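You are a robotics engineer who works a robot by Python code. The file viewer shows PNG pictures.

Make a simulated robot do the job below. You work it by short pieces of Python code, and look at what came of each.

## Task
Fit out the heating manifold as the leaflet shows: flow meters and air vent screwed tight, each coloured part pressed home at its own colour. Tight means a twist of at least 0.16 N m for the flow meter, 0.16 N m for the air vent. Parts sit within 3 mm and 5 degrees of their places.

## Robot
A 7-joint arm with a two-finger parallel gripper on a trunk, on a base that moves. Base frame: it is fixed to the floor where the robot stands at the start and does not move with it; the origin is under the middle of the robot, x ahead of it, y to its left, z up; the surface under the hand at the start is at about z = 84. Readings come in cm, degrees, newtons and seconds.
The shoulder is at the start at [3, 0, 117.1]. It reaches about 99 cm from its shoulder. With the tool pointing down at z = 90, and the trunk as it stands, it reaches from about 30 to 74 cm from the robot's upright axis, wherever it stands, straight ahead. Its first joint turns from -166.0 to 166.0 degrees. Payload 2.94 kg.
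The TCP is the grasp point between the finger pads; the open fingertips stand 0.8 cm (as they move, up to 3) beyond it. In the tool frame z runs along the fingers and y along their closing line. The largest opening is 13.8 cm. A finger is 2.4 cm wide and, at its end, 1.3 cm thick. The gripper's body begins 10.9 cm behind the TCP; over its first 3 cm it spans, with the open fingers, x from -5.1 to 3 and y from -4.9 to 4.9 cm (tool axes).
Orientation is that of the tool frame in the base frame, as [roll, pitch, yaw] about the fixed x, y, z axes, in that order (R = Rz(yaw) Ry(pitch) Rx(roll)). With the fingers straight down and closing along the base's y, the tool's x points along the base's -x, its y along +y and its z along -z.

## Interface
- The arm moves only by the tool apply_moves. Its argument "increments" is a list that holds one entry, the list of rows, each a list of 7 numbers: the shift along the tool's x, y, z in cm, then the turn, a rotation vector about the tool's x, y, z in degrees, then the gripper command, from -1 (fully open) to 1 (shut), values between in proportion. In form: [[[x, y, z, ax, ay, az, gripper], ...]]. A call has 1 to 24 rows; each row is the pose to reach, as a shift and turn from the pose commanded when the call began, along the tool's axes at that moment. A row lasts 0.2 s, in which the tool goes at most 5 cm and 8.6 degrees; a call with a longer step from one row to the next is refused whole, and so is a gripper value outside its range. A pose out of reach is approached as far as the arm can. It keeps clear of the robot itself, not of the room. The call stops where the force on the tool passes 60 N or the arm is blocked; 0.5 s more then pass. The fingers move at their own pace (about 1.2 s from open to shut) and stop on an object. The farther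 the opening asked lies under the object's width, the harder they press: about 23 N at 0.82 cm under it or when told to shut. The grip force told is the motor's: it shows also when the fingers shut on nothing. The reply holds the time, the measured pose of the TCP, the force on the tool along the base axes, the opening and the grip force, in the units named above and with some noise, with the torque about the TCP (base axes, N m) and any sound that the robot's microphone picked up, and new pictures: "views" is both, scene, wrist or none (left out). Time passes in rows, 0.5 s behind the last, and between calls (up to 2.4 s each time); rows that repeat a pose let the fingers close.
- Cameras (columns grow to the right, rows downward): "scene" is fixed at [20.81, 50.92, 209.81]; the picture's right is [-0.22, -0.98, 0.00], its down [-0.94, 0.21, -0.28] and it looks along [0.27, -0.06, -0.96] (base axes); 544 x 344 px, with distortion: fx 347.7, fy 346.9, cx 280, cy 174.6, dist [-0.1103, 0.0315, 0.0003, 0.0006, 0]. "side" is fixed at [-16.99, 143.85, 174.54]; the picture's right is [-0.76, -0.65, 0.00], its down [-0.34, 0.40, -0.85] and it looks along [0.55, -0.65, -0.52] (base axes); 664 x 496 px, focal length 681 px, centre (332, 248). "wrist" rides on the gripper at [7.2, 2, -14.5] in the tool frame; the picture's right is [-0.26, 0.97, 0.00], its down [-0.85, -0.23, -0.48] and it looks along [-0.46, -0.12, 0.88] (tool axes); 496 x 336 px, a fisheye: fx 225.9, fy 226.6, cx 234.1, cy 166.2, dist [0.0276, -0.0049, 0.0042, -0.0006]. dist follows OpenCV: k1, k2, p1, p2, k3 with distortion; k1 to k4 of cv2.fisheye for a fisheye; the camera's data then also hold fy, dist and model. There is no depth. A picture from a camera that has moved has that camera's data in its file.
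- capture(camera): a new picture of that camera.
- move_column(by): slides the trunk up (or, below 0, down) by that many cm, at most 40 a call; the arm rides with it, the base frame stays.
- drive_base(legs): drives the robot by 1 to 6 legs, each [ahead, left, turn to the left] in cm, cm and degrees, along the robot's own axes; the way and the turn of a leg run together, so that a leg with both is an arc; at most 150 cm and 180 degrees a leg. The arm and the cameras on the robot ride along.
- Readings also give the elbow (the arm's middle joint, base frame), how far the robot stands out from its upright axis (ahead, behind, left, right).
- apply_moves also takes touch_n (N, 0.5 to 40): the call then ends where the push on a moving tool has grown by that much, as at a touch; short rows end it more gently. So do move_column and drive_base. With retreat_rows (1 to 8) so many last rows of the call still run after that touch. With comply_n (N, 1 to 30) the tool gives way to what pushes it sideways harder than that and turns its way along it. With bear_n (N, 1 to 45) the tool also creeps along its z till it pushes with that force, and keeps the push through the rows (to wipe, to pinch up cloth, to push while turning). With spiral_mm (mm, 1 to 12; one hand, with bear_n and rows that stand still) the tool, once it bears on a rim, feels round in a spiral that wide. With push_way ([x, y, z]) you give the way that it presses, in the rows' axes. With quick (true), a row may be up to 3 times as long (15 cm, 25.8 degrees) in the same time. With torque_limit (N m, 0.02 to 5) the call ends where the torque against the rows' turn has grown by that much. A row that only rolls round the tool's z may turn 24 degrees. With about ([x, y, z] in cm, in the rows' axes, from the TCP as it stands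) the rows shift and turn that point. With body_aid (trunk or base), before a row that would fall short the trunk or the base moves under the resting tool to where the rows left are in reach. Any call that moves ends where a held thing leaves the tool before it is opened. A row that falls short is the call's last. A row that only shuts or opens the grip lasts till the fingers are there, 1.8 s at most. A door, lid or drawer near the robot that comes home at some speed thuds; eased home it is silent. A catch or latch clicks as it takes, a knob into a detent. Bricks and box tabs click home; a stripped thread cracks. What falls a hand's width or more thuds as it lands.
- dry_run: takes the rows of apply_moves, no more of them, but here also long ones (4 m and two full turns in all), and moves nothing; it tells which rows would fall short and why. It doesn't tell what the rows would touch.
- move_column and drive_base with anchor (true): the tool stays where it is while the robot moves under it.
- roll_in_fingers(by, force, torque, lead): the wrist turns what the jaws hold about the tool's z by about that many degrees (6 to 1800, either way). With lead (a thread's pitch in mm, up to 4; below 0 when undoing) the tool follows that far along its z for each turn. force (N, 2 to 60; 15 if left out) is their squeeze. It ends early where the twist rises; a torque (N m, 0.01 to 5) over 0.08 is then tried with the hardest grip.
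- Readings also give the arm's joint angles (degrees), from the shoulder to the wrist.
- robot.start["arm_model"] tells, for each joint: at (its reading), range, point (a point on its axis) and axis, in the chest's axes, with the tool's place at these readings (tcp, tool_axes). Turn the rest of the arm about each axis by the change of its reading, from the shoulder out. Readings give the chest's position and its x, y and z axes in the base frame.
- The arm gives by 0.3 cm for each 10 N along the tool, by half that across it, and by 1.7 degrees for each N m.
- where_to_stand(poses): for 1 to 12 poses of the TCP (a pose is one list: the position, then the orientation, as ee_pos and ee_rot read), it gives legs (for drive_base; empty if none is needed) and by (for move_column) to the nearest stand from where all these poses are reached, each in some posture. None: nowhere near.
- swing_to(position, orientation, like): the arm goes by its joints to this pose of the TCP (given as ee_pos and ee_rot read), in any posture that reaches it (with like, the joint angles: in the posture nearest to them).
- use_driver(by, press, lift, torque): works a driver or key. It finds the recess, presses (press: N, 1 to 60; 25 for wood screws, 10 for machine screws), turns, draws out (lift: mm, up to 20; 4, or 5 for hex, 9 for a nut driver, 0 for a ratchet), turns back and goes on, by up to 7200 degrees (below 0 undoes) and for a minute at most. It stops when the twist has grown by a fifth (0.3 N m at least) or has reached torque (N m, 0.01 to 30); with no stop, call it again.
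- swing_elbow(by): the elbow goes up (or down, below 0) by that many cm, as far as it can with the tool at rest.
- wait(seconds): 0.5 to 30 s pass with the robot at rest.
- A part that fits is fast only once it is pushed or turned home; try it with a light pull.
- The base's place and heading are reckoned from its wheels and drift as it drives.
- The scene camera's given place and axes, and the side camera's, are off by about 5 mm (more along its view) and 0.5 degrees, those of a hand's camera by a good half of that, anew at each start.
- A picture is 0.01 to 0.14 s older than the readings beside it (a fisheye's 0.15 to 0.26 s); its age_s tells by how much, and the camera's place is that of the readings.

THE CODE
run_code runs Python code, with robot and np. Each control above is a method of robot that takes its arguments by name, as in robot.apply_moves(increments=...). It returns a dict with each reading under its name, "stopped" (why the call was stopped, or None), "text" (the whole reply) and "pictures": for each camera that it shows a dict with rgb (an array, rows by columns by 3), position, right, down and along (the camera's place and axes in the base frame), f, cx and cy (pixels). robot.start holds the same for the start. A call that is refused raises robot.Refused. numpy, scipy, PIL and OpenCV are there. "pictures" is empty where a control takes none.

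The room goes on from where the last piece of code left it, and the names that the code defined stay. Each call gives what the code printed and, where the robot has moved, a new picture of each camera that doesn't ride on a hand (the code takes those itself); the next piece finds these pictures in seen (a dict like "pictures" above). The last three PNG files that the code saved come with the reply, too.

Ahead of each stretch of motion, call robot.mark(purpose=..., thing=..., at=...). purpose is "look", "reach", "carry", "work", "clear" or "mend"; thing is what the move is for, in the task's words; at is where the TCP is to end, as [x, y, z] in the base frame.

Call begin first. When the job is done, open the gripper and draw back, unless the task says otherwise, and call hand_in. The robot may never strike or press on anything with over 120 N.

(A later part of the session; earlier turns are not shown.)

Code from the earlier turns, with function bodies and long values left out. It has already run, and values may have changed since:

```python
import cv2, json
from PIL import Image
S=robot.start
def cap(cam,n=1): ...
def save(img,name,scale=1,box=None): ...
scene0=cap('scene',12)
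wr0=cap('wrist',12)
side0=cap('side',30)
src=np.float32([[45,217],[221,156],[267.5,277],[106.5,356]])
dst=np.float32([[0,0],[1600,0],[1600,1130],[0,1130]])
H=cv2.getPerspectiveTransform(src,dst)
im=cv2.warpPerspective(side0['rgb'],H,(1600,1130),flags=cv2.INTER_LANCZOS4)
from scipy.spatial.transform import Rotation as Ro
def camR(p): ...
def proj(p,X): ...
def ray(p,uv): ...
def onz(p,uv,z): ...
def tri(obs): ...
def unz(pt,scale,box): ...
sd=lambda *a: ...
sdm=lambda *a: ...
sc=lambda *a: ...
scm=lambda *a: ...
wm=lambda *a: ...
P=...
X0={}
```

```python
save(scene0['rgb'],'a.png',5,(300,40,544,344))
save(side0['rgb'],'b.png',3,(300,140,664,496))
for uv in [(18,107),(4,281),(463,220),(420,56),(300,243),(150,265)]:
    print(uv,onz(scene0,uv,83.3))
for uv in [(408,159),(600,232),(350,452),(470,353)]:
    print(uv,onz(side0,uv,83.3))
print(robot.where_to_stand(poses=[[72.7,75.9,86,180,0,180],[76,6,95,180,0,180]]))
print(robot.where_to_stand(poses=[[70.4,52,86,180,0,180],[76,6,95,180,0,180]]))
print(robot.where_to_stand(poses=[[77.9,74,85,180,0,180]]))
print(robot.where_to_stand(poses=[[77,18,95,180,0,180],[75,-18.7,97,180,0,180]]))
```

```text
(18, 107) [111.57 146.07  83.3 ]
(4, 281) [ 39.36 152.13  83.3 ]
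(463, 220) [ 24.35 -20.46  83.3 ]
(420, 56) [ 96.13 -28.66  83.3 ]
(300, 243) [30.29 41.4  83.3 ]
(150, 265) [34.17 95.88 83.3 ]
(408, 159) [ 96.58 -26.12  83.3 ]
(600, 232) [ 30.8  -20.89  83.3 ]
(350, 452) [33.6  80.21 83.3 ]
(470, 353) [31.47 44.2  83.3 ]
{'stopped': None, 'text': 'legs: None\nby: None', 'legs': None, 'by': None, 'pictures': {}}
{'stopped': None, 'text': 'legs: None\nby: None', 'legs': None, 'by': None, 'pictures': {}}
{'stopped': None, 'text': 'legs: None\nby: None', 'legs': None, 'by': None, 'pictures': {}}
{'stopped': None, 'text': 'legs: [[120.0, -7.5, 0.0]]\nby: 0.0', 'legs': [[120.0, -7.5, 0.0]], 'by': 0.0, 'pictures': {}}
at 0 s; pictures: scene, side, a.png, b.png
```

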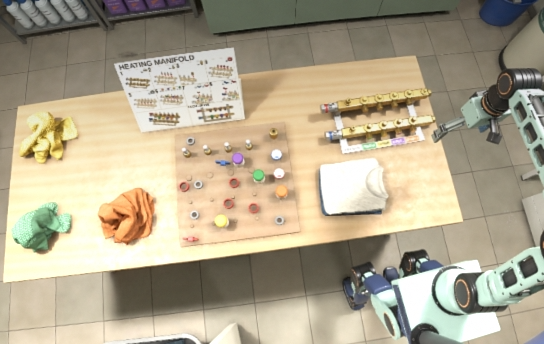

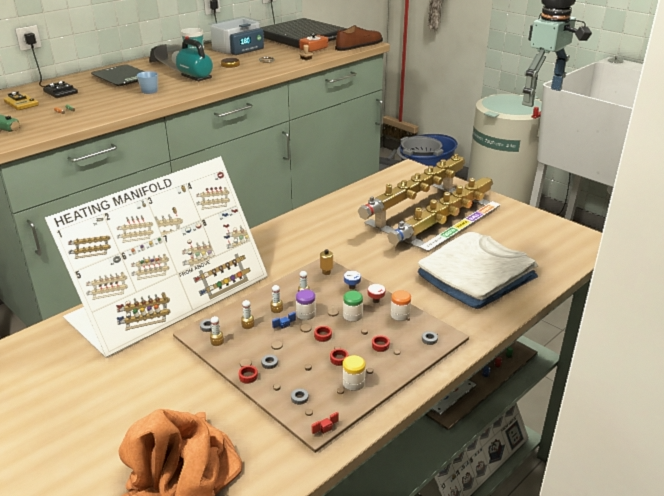

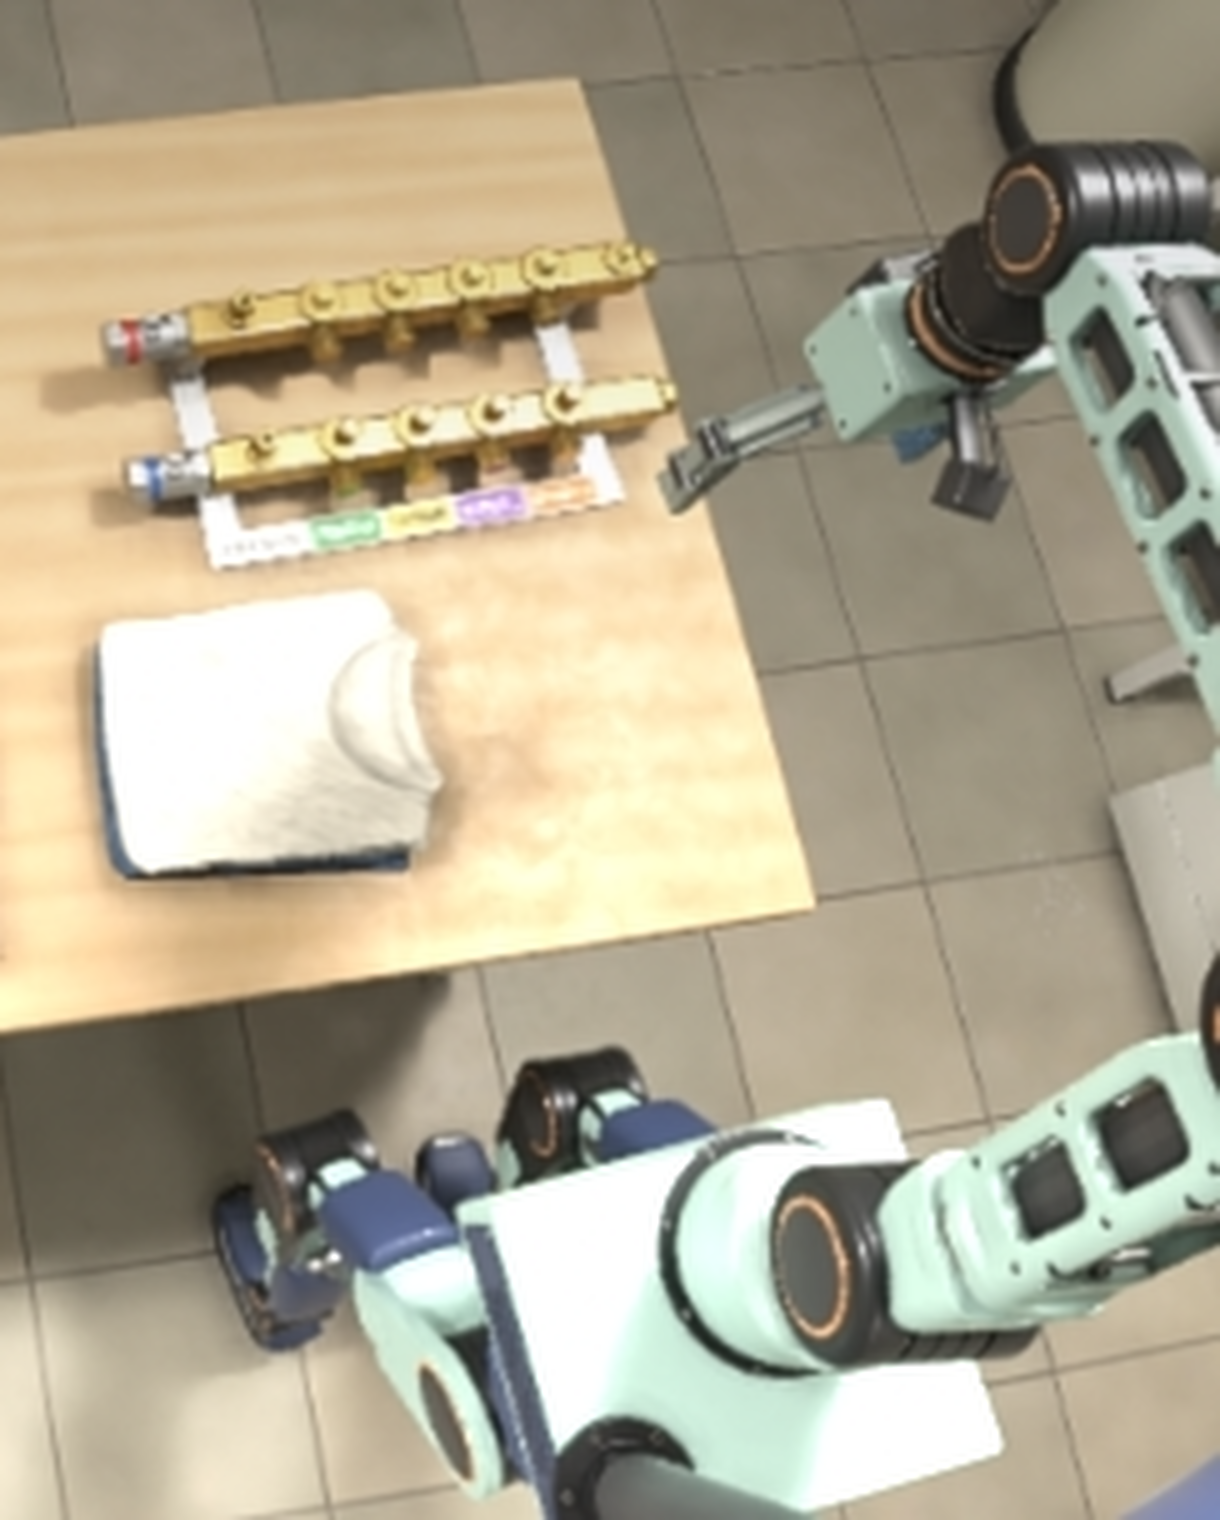

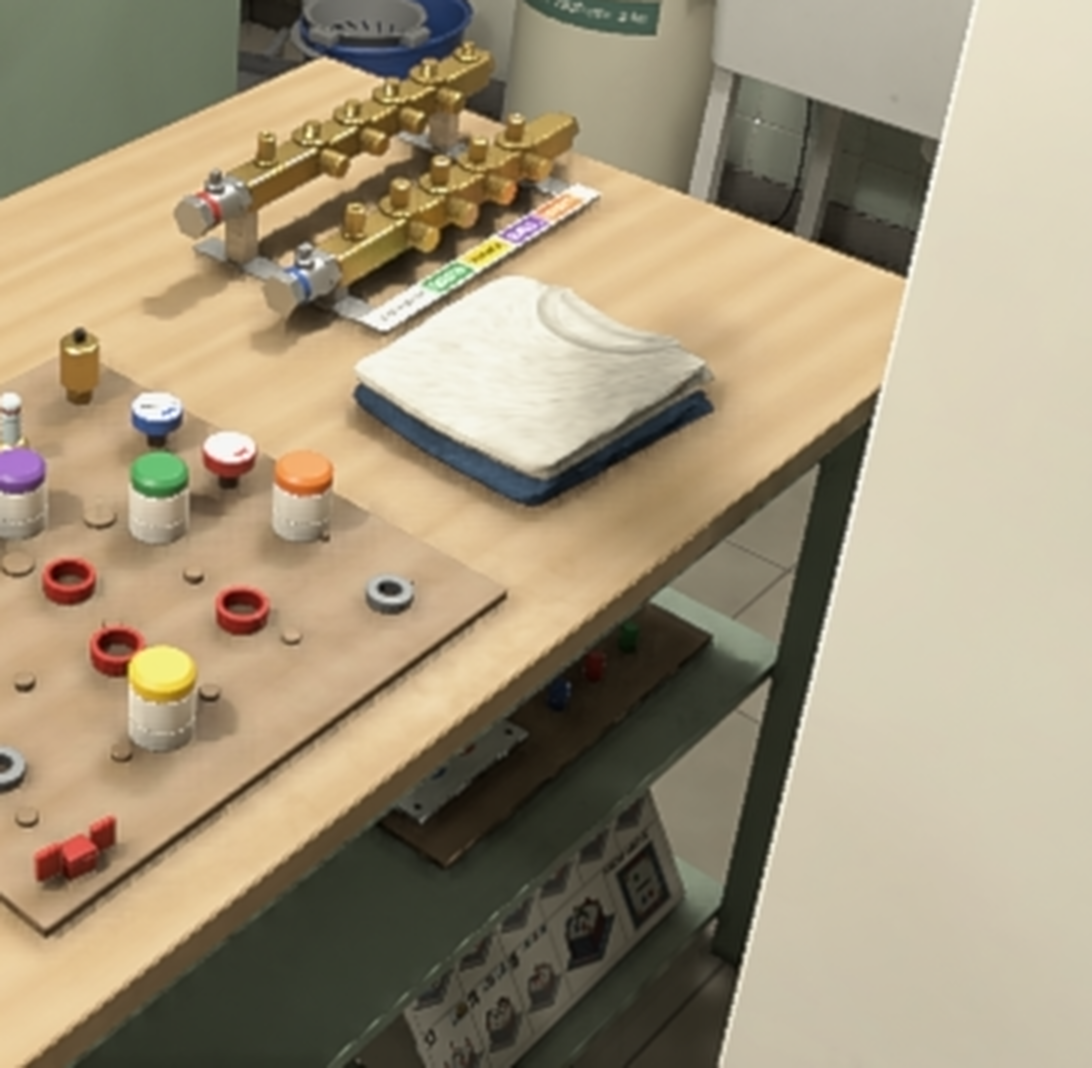

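```python
z5=lambda *a: unz(a,5,(300,40))
for pt in [(460,1205),(888,1100),(1000,1445)]: print('chest',onz(scene0,z5(*pt),103.1))
for z in (35,45,55):
    print('knee',z,onz(scene0,z5(310,1120),z),onz(scene0,z5(570,1050),z))
print('foot',onz(scene0,z5(235,1185),3),onz(scene0,z5(450,1135),3),onz(scene0,z5(270,1350),3))
print('leg',onz(scene0,z5(435,985),0), onz(side0,unz((730,965),3,(300,140)),0))
for x in (70,72,73,74,75,76,78,80):
    for z in (95,):
        r=robot.where_to_stand(poses=[[x,0,z,180,0,180]]); print(x,z,r['legs'],r['by'])
for y in (30,40,50,60,75):
  for x in (60,65,70,72.7):
    r=robot.where_to_stand(poses=[[x,y,87,180,0,180]]); print(x,y,r['legs'],r['by'])
```

```text
chest [ 11.62  18.78 103.1 ]
chest [ 11.    -9.46 103.1 ]
chest [ -9.99  -9.28 103.1 ]
knee 35 [17.17 10.5  35.  ] [ 17.56 -17.13  35.  ]
knee 45 [17.37 12.82 45.  ] [ 17.75 -13.24  45.  ]
knee 55 [17.58 15.13 55.  ] [17.93 -9.35 55.  ]
foot [11.4  13.63  3.  ] [ 10.94 -12.54   3.  ] [-7.27 14.53  3.  ]
leg [ 28.29 -16.9    0.  ] [ 29.94 -15.61   0.  ]
70 95 [[45.0, -52.5, 0.0]] 0.0
72 95 [[52.5, -52.5, 0.0]] 0.0
73 95 [[52.5, -52.5, 0.0]] 0.0
74 95 [[52.5, -52.5, 0.0]] 0.0
75 95 [[52.5, -52.5, 0.0]] 0.0
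76 95 [[52.5, -52.5, 0.0]] 0.0
78 95 [[52.5, -52.5, 0.0]] 0.0
80 95 [[52.5, -52.5, 0.0]] 0.0
60 30 [[0.0, 22.5, 0.0]] 0.0
65 30 [[0.0, 22.5, 0.0]] 0.0
70 30 [[0.0, 22.5, 0.0]] 0.0
72.7 30 None None
60 40 [[0.0, 30.0, 0.0]] 0.0
65 40 [[0.0, 30.0, 0.0]] 0.0
70 40 [[0.0, 37.5, 0.0]] 0.0
72.7 40 None None
60 50 [[0.0, 45.0, 0.0]] 0.0
65 50 [[0.0, 45.0, 0.0]] 0.0
70 50 [[0.0, 45.0, 0.0]] 0.0
72.7 50 None None
60 60 [[0.0, 45.0, 0.0]] 0.0
65 60 [[0.0, 45.0, 0.0]] 0.0
70 60 None None
72.7 60 None None
60 75 [[0.0, 45.0, 0.0]] 0.0
65 75 None None
70 75 None None
72.7 75 None None
at 0 s; pictures: scene, side
```

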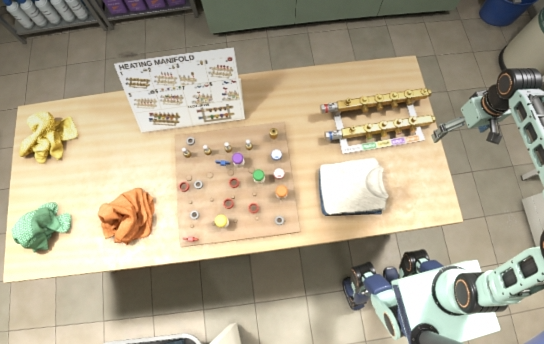

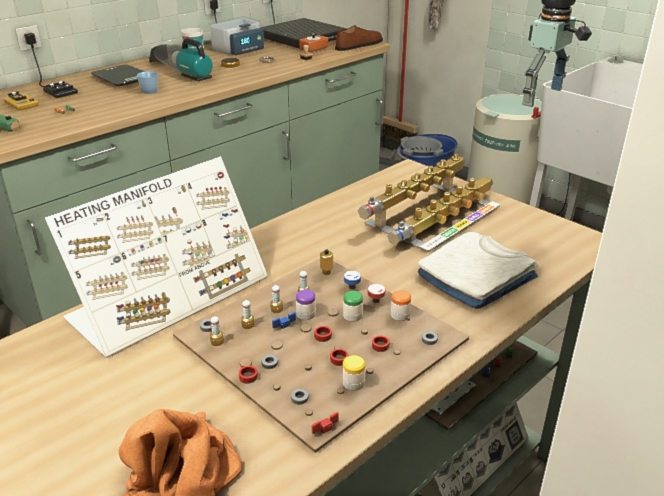

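```python
save(scene0['rgb'],'a.png',5,(60,240,330,344))
save(side0['rgb'],'b.png',2,(380,0,664,496))
# vertical edge in the side picture
for uv in [(641,10),(625,140),(541,495)]:
    d=ray(side0,uv)[0]; print(uv,d[:2]/np.linalg.norm(d[:2]))
for uv in [(236,323),(240,343),(212,343),(205,341),(195,336),(105,343)]:
    print(uv,[onz(scene0,uv,z) for z in (0,50,90,150,200)])
```

```text
(641, 10) [ 0.29 -0.96]
(625, 140) [ 0.27 -0.96]
(541, 495) [ 0.27 -0.96]
(236, 323) [array([ 0.2 , 81.32,  0.  ]), array([ 5.11, 74.07, 50.  ]), array([ 9.04, 68.28, 90.  ]), array([ 14.94,  59.59, 150.  ]), array([ 19.85,  52.34, 200.  ])]
(240, 343) [array([-10.93,  81.27,   0.  ]), array([-3.36, 74.03, 50.  ]), array([ 2.69, 68.25, 90.  ]), array([ 11.76,  59.57, 150.  ]), array([ 19.33,  52.34, 200.  ])]
(212, 343) [array([-7.65, 96.8 ,  0.  ]), array([-0.87, 85.87, 50.  ]), array([ 4.56, 77.12, 90.  ]), array([ 12.7,  64. , 150. ]), array([ 19.48,  53.07, 200.  ])]
(205, 341) [array([ -5.78, 100.52,   0.  ]), array([ 0.56, 88.7 , 50.  ]), array([ 5.63, 79.24, 90.  ]), array([ 13.23,  65.06, 150.  ]), array([ 19.57,  53.24, 200.  ])]
(195, 336) [array([ -1.96, 105.64,   0.  ]), array([ 3.46, 92.6 , 50.  ]), array([ 7.81, 82.17, 90.  ]), array([ 14.32,  66.52, 150.  ]), array([ 19.75,  53.48, 200.  ])]
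(105, 343) [array([  4.25, 158.14,   0.  ]), array([  8.19, 132.59,  50.  ]), array([ 11.35, 112.15,  90.  ]), array([ 16.09,  81.49, 150.  ]), array([ 20.04,  55.93, 200.  ])]
at 0 s; pictures: a.png, b.png
```

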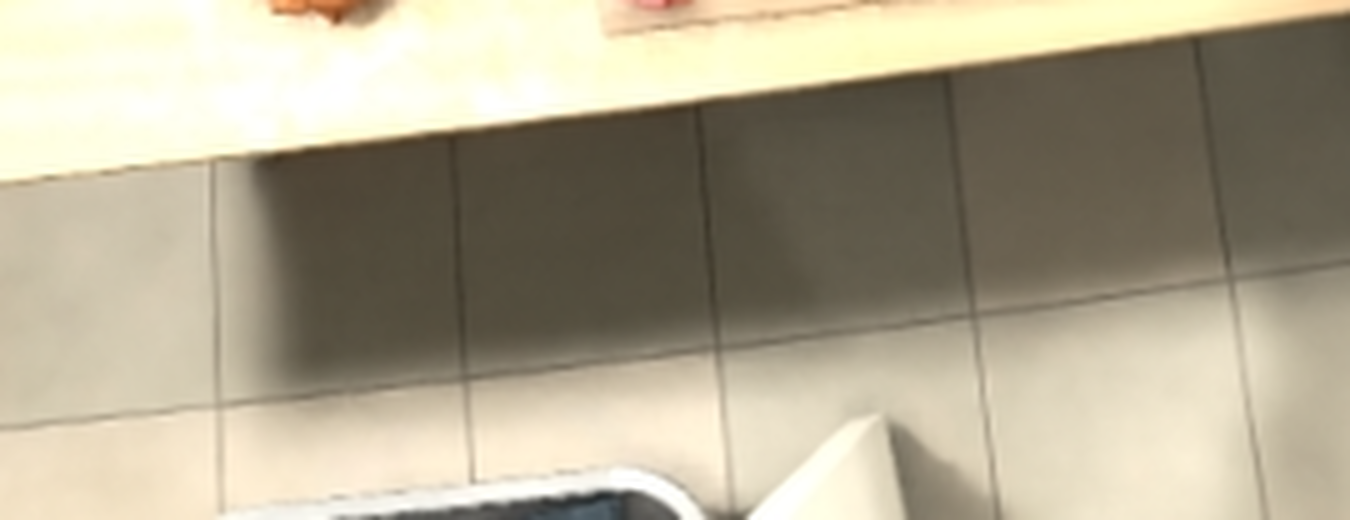

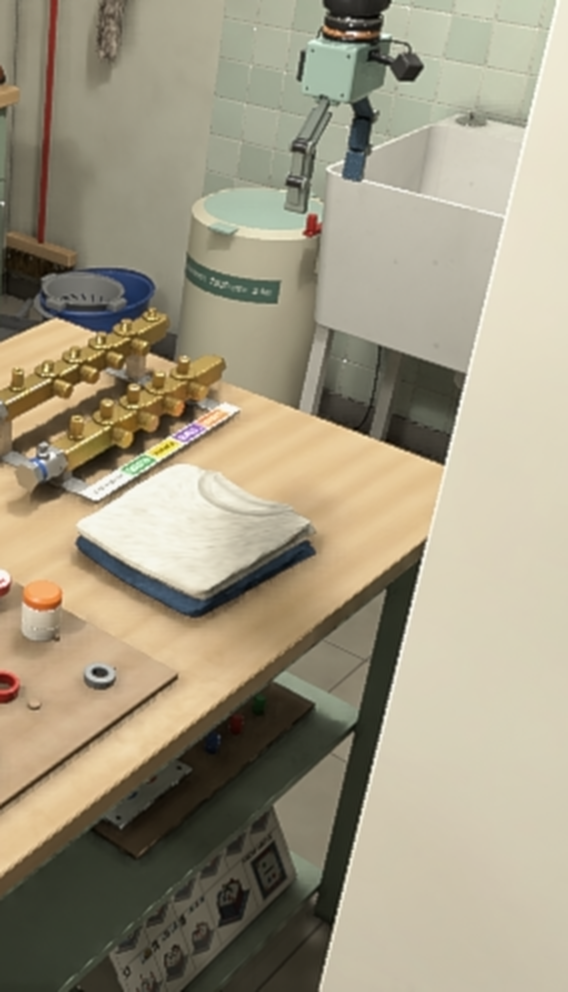

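```python
for i in range(4):
    r=robot.capture(camera='wrist'); p=r['pictures']['wrist']; print(np.round(p['position'],3).tolist(),p['along'].tolist(),p['age_s'],p['rgb'][100,100],r['text'],r['taken'])
z3=lambda *a: unz(a,3,(300,140))
# table leg (vertical) and shelves
for pt in [(735,965),(775,670),(722,915),(822,462),(868,420)]:
    d=ray(side0,z3(*pt))[0]; t=(-16-side0['position'][1])/d[1]; print(pt,side0['position']+t*d)
for z in (50,52,55,58):
    print(z,onz(side0,z3(775,668),z),onz(side0,z3(345,1066),z))
for pt,z in [((355,1290),80),((355,1290),70),((470,1490),85),((215,1210),3),((258,1150),45)]:
    print('robot',pt,onz(scene0,z5(*pt),z))
print([m for m in dir(robot) if not m.startswith('_')])
import inspect
for m in ['apply_moves','drive_base','move_column','roll_in_fingers','dry_run','mark','wait','swing_to']:
    try: print(m,inspect.signature(getattr(robot,m)))
    except Exception as e: print(m,e)
for x in (22,24,26,27,28):
    print(x,robot.dry_run(increments=[[[-x,7.5,25,0,0,0,-1]]])['text'])
```

```text
[39.49, -5.54, 136.12] [0.4581, -0.1245, -0.8801] 0.228 [148 141 117] taken 
[39.49, -5.54, 136.12] [0.4581, -0.1245, -0.8801] 0.228 [151 144 120] taken 
[39.49, -5.54, 136.12] [0.4581, -0.1245, -0.8801] 0.228 [145 139 116] taken 
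[39.49, -5.54, 136.12] [0.4581, -0.1245, -0.8801] 0.228 [142 136 112] taken 
(735, 965) [ 29.55 -16.    -0.05]
(775, 670) [ 32.38 -16.    40.09]
(722, 915) [ 32.08 -16.     5.85]
(822, 462) [ 32.42 -16.    65.15]
(868, 420) [ 29.29 -16.    71.21]
50 [28.86 -4.47 50.  ] [33.63 57.1  50.  ]
52 [28.12 -2.09 52.  ] [32.82 58.49 52.  ]
55 [27.02  1.48 55.  ] [31.6  60.58 55.  ]
58 [25.91  5.06 58.  ] [30.38 62.67 58.  ]
robot (355, 1290) [ 5.73 21.   80.  ]
robot (355, 1290) [ 4.57 18.69 70.  ]
robot (470, 1490) [-8.3  18.06 85.  ]
robot (215, 1210) [ 9.21 16.62  3.  ]
robot (258, 1150) [15.87 18.29 45.  ]
['Refused', 'start']
apply_moves (**given)
drive_base (**given)
move_column (**given)
roll_in_fingers (**given)
dry_run (**given)
mark (**given)
wait (**given)
swing_to (**given)
22 every row is in reach
24 every row is in reach
26 every row is in reach
27 every row is in reach
28 would fall short: row 1 (row 1: the arm is stretched; short by 0.8 cm and 0.0 degrees; no clear posture reaches the last pose from here; it does with the base 10.0 cm ahead and 0.0 to the left; it does with the tool turned by [0.0, -15.0, 0.0] degrees about the base axes; with body_aid the robot looks for a place from which the rows are in reach)
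at 0 s; pictures: scene, side
```

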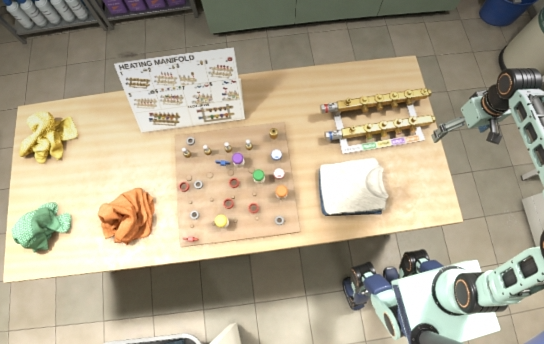

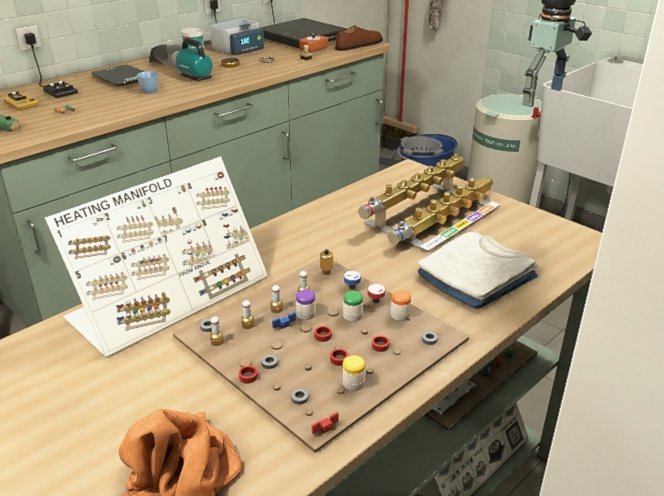

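```python
ST=dict(S); LOG=[]
def upd(r,show=True):
    global ST
    if 'ee_pos' in r: ST=r; LOG.append({k:v for k,v in r.items() if k!='pictures'})
    if show:
        skip=('elbow','stands out','chest axes','trunk travel','chest position')
        print(' | '.join(l for l in r['text'].split('\n') if not l.startswith(skip)))
        if r.get('stopped'): print('STOPPED:',r['stopped'])
    return r
def pos(): return np.array(ST['ee_pos'],float)
def rot(): return Ro.from_euler('xyz',ST['ee_rot'],degrees=True)
def Rdown(yaw): return Ro.from_euler('xyz',[180,0,180+yaw],degrees=True)
def gw(w): return float(np.clip(1-w/6.9,-1,1))
GR=-1.0
robot.mark(purpose='reach',thing='flow meter',at=[70.4,52.1,87.3])
r=upd(robot.drive_base(legs=[[7.4,25.3,-5]]))
print(r['text'])
w1=cap('wrist',6); save(w1['rgb'],'a.png',3)
sc1=cap('scene',6); save(sc1['rgb'],'b.png',5,(240,160,480,344))
```

```text
t: 6.5 | ee_pos: [52.89, 10.56, 121.61] | ee_rot: [180.0, 0.0, 175.9] | ft_force: [-0.1, -0.4, 0.2] | ft_torque: [-0.01, -0.01, 0.01] | width: 13.8 | gripper_force: 0.0 | joint angles: [12.2, 9.3, 2.8, 91.6, -0.5, 79.0, -9.4] | robot x, y, heading: [7.26, 21.45, -3.9] | stops so far: 1 | stopped in leg 1: the robot was blocked (the scanner: something stands in the base's way); the commanded pose is now the measured one
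STOPPED: stopped in leg 1: the robot was blocked (the scanner: something stands in the base's way); the commanded pose is now the measured one
t: 6.5
ee_pos: [52.89, 10.56, 121.61]
ee_rot: [180.0, 0.0, 175.9]
ft_force: [-0.1, -0.4, 0.2]
ft_torque: [-0.01, -0.01, 0.01]
width: 13.8
gripper_force: 0.0
joint angles: [12.2, 9.3, 2.8, 91.6, -0.5, 79.0, -9.4]
elbow: [18.76, 18.97, 151.75]
trunk travel left (down, up): [-39.2, 6.2]
robot x, y, heading: [7.26, 21.45, -3.9]
stands out: [51.7, 28.3, 28.3, 28.3]
chest position: [7.08, 21.49, 117.12]
chest axes: [[0.9974, -0.0727, 0.0], [0.0727, 0.9974, 0.0], [0.0, 0.0, 1.0]]
stops so far: 1
stopped in leg 1: the robot was blocked (the scanner: something stands in the base's way); the commanded pose is now the measured one
at 6 s; pictures: scene, side, a.png, b.png
```

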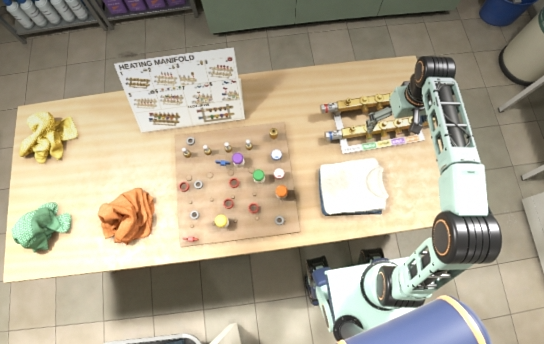

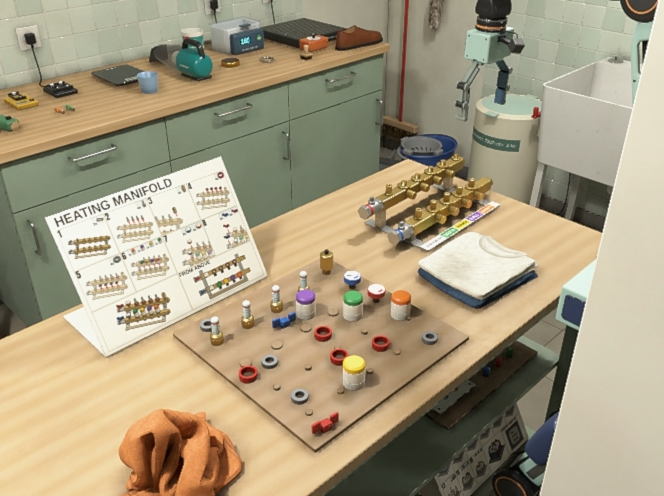

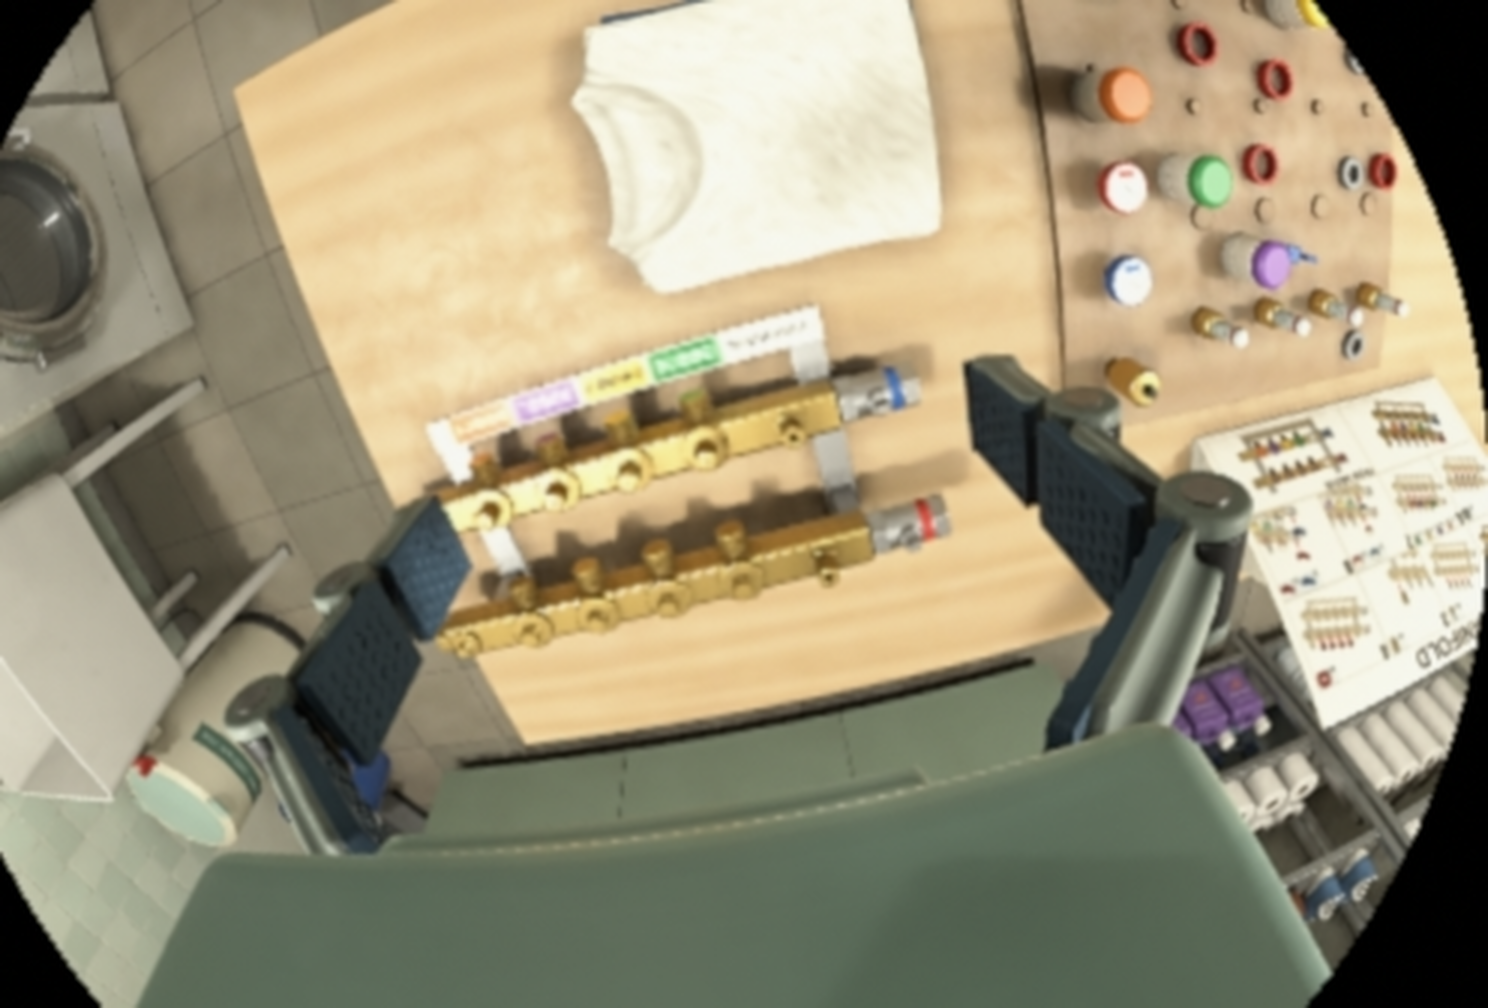

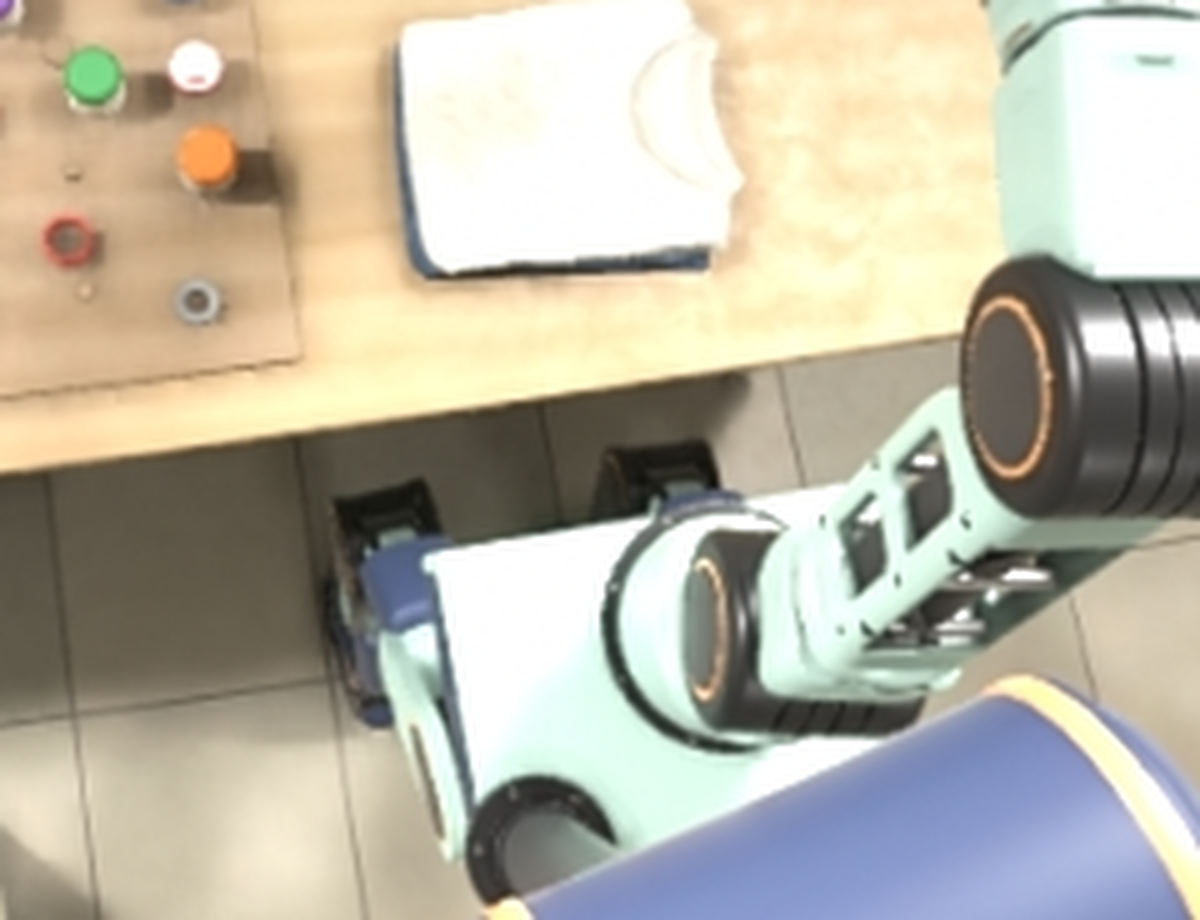

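```python
from scipy.spatial.transform import Slerp
def curve(pts,rad=4.0):
    pts=[np.array(p,float) for p in pts]; out=[pts[0]]
    for i in range(1,len(pts)-1):
        a,b,c=pts[i-1],pts[i],pts[i+1]
        la,lc=np.linalg.norm(a-b),np.linalg.norm(c-b)
        if la<1e-6 or lc<1e-6: continue
        ra=min(rad,la*(0.5 if i>1 else 0.9)); rc=min(rad,lc*(0.5 if i<len(pts)-2 else 0.9))
        p0=b+(a-b)/la*ra; p2=b+(c-b)/lc*rc
        for t in np.linspace(0,1,15): out.append((1-t)**2*p0+2*t*(1-t)*b+t*t*p2)
    out.append(pts[-1]); out=np.array(out)
    s=np.r_[0,np.cumsum(np.linalg.norm(np.diff(out,axis=0),axis=1))]
    return out,s
def prof(n,ramp=3):
    v=np.array([min(1,(i+1)/(ramp+0.5),(n-i)/(ramp+0.5)) for i in range(n)]); return np.cumsum(v)/v.sum()
def plan(vias,R=None,w=None,step=4.5,rad=4.0,nmin=2,wspan=(0,1),rspan=(0,1),hold=0,ramp=3,g=None):
    p0,R0=pos(),rot()
    R1=R0 if R is None else R
    C,s=curve([p0]+list(vias),rad); L=s[-1]
    ang=np.degrees((R0.inv()*R1).magnitude())
    g1=GR if w is None else gw(w)
    if g is not None: g1=g
    for n in range(nmin,25-hold):
        u=prof(n,ramp); ur=np.clip((u-rspan[0])/(rspan[1]-rspan[0]),0,1)
        if np.diff(np.r_[0,u]).max()*L<=step and np.diff(np.r_[0,ur]).max()*ang<=8.2: break
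    else: raise ValueError('too long')
    rv=(R0.inv()*R1).as_rotvec(degrees=True); rows=[]
    for ui,uri in zip(u,ur):
        p=np.array([np.interp(ui*L,s,C[:,k]) for k in range(3)])
        gg=GR if ui<wspan[0] else g1
        rows.append([float(x) for x in np.r_[R0.inv().apply(p-p0),rv*uri,gg]])
    rows+= [rows[-1]]*hold
    return rows,g1
def go(vias,R=None,w=None,check=True,show=True,extra={},**kw):
    global GR
    rows,g1=plan(vias,R,w,**kw)
    if check:
        t=robot.dry_run(increments=[rows])['text']
        if 'every row is in reach' not in t: raise RuntimeError(t)
    r=robot.apply_moves(increments=[rows],views='none',**extra); GR=g1
    return upd(r,show)
WP=[]
def wcap(tag,n=8):
    p=cap('wrist',n); p['tag']=tag; p['ee']=pos(); p['R']=rot(); p['width']=ST['width']; WP.append(p); return p
wr0.update(tag='start',ee=np.array(S['ee_pos']),R=Ro.from_euler('xyz',S['ee_rot'],degrees=True),width=13.8); WP.append(wr0)
w1.update(tag='stand1',ee=pos(),R=rot(),width=13.8); WP.append(w1)
robot.mark(purpose='reach',thing='flow meter',at=[70.4,52.1,87.3])
go([[69.5,49.5,103],[70.4,52.1,97.5]],R=Rdown(-4),w=4.0,rad=8)
w2=wcap('hover fm4'); save(w2['rgb'],'a.png',3)
sd2=cap('side',8); save(sd2['rgb'],'b.png',6,(230,120,400,330))
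```

```text
t: 9.9 | ee_pos: [70.54, 52.08, 97.39] | ee_rot: [-179.9, -0.2, 175.7] | ft_force: [-0.2, 0.2, 0.0] | ft_torque: [-0.03, -0.05, -0.02] | width: 4.04 | gripper_force: 0.0 | joint angles: [-27.8, 62.3, 9.3, 43.7, -8.5, 74.7, 34.6] | joints allow a turn about the tool's z of: [150.0, -220.0] | robot x, y, heading: [7.26, 21.45, -3.9] | stops so far: 1
at 10 s; pictures: scene, side, a.png, b.png
```

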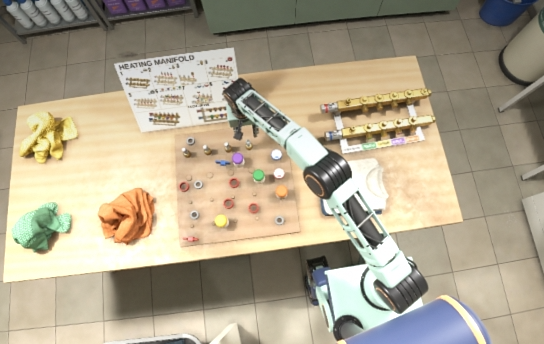

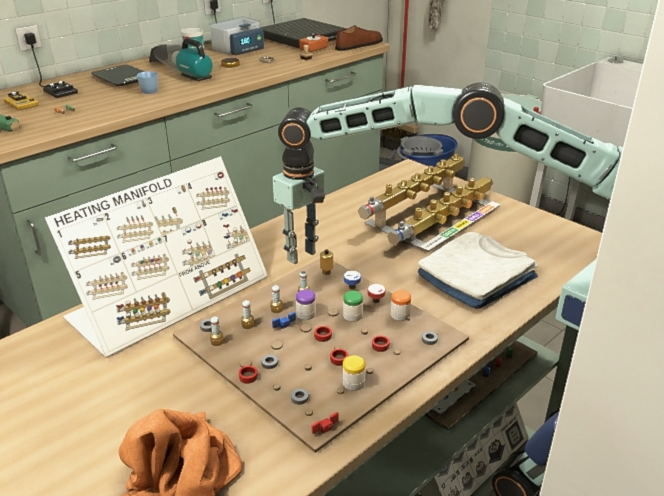

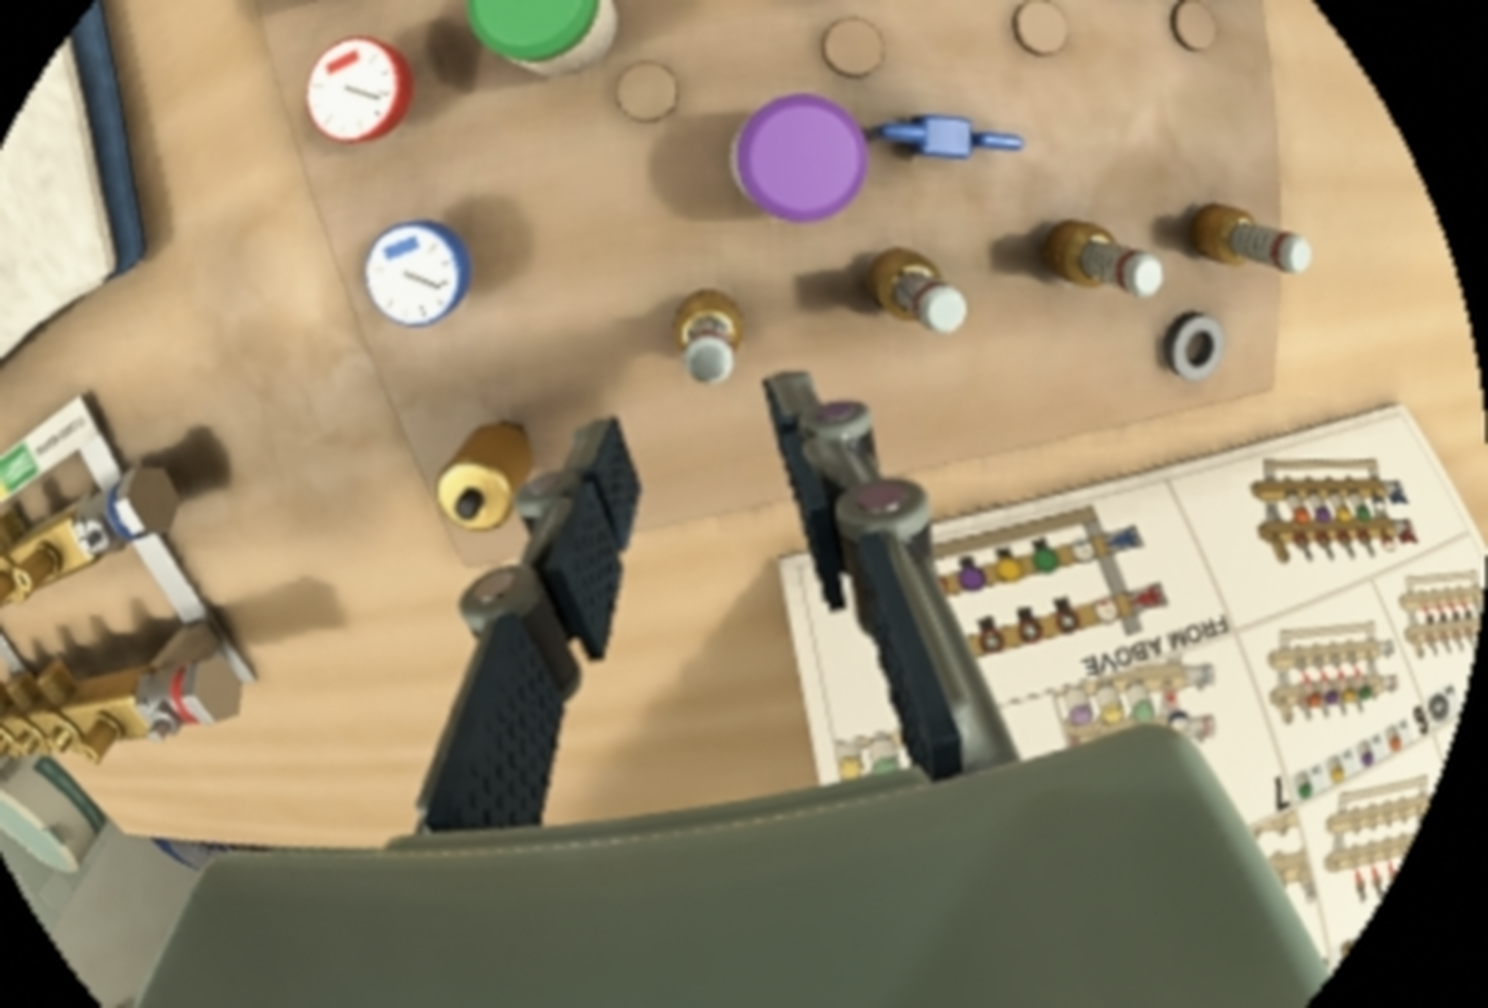

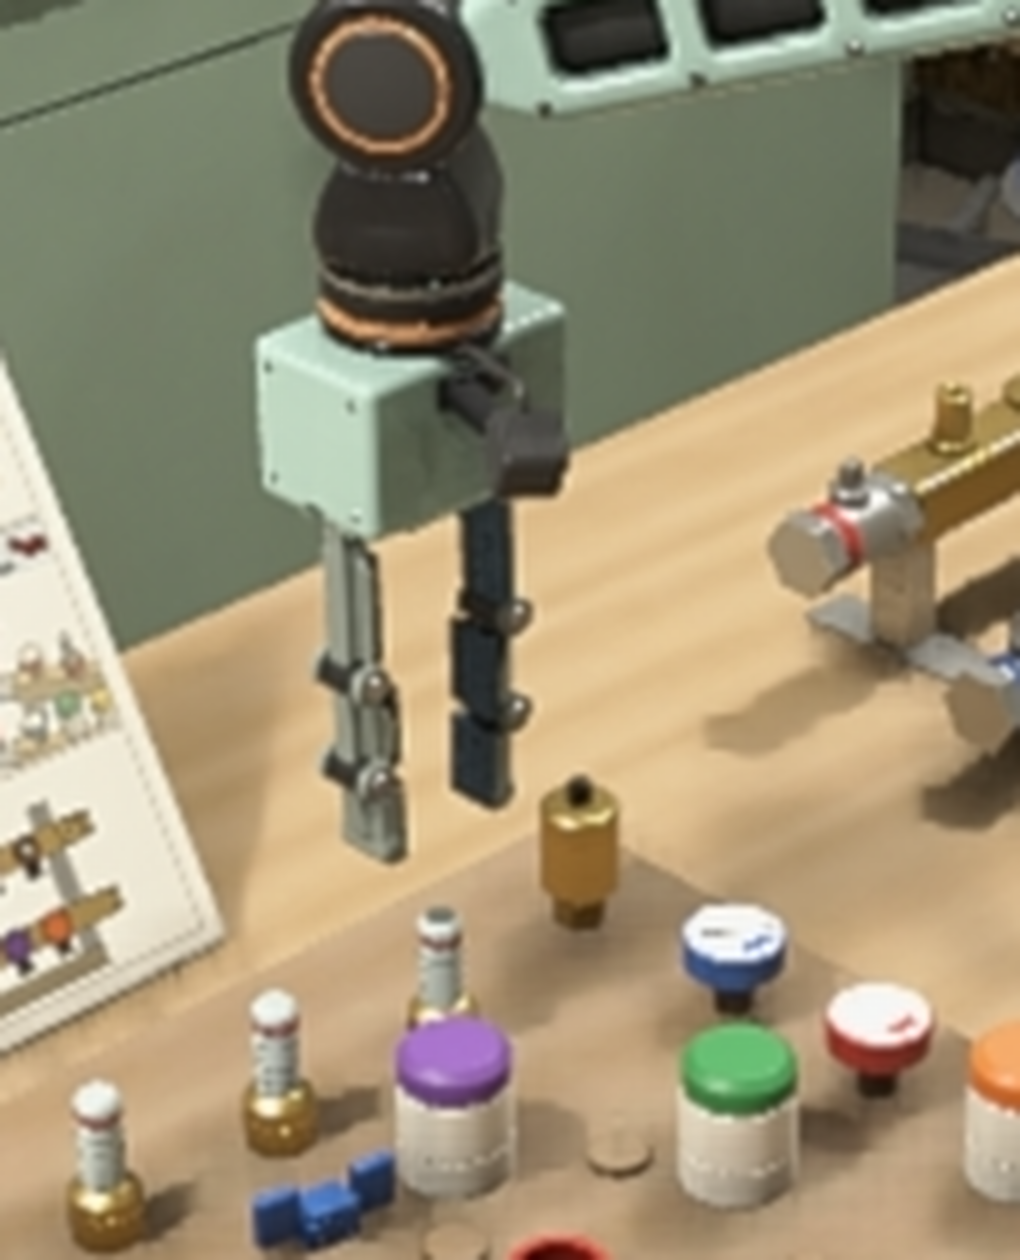

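```python
w2=wcap('hover fm4',24)
def gam(img,g=0.55): return np.clip(255*(img/255.0)**g,0,255).astype(np.uint8)
save(gam(w2['f32']),'a.png',10,(165,85,305,225))
w1b=gam(w1['f32'])
a=cv2.resize(w1b[155:265,90:170],None,fx=9,fy=9,interpolation=cv2.INTER_LANCZOS4); b=cv2.resize(w1b[105:215,310:390],None,fx=9,fy=9,interpolation=cv2.INTER_LANCZOS4)
Image.fromarray(np.hstack([a,b])).save('b.png')
save(w1['rgb'],'c.png',8,(345,0,485,145))
```

```text
at 10 s; pictures: a.png, b.png, c.png
```

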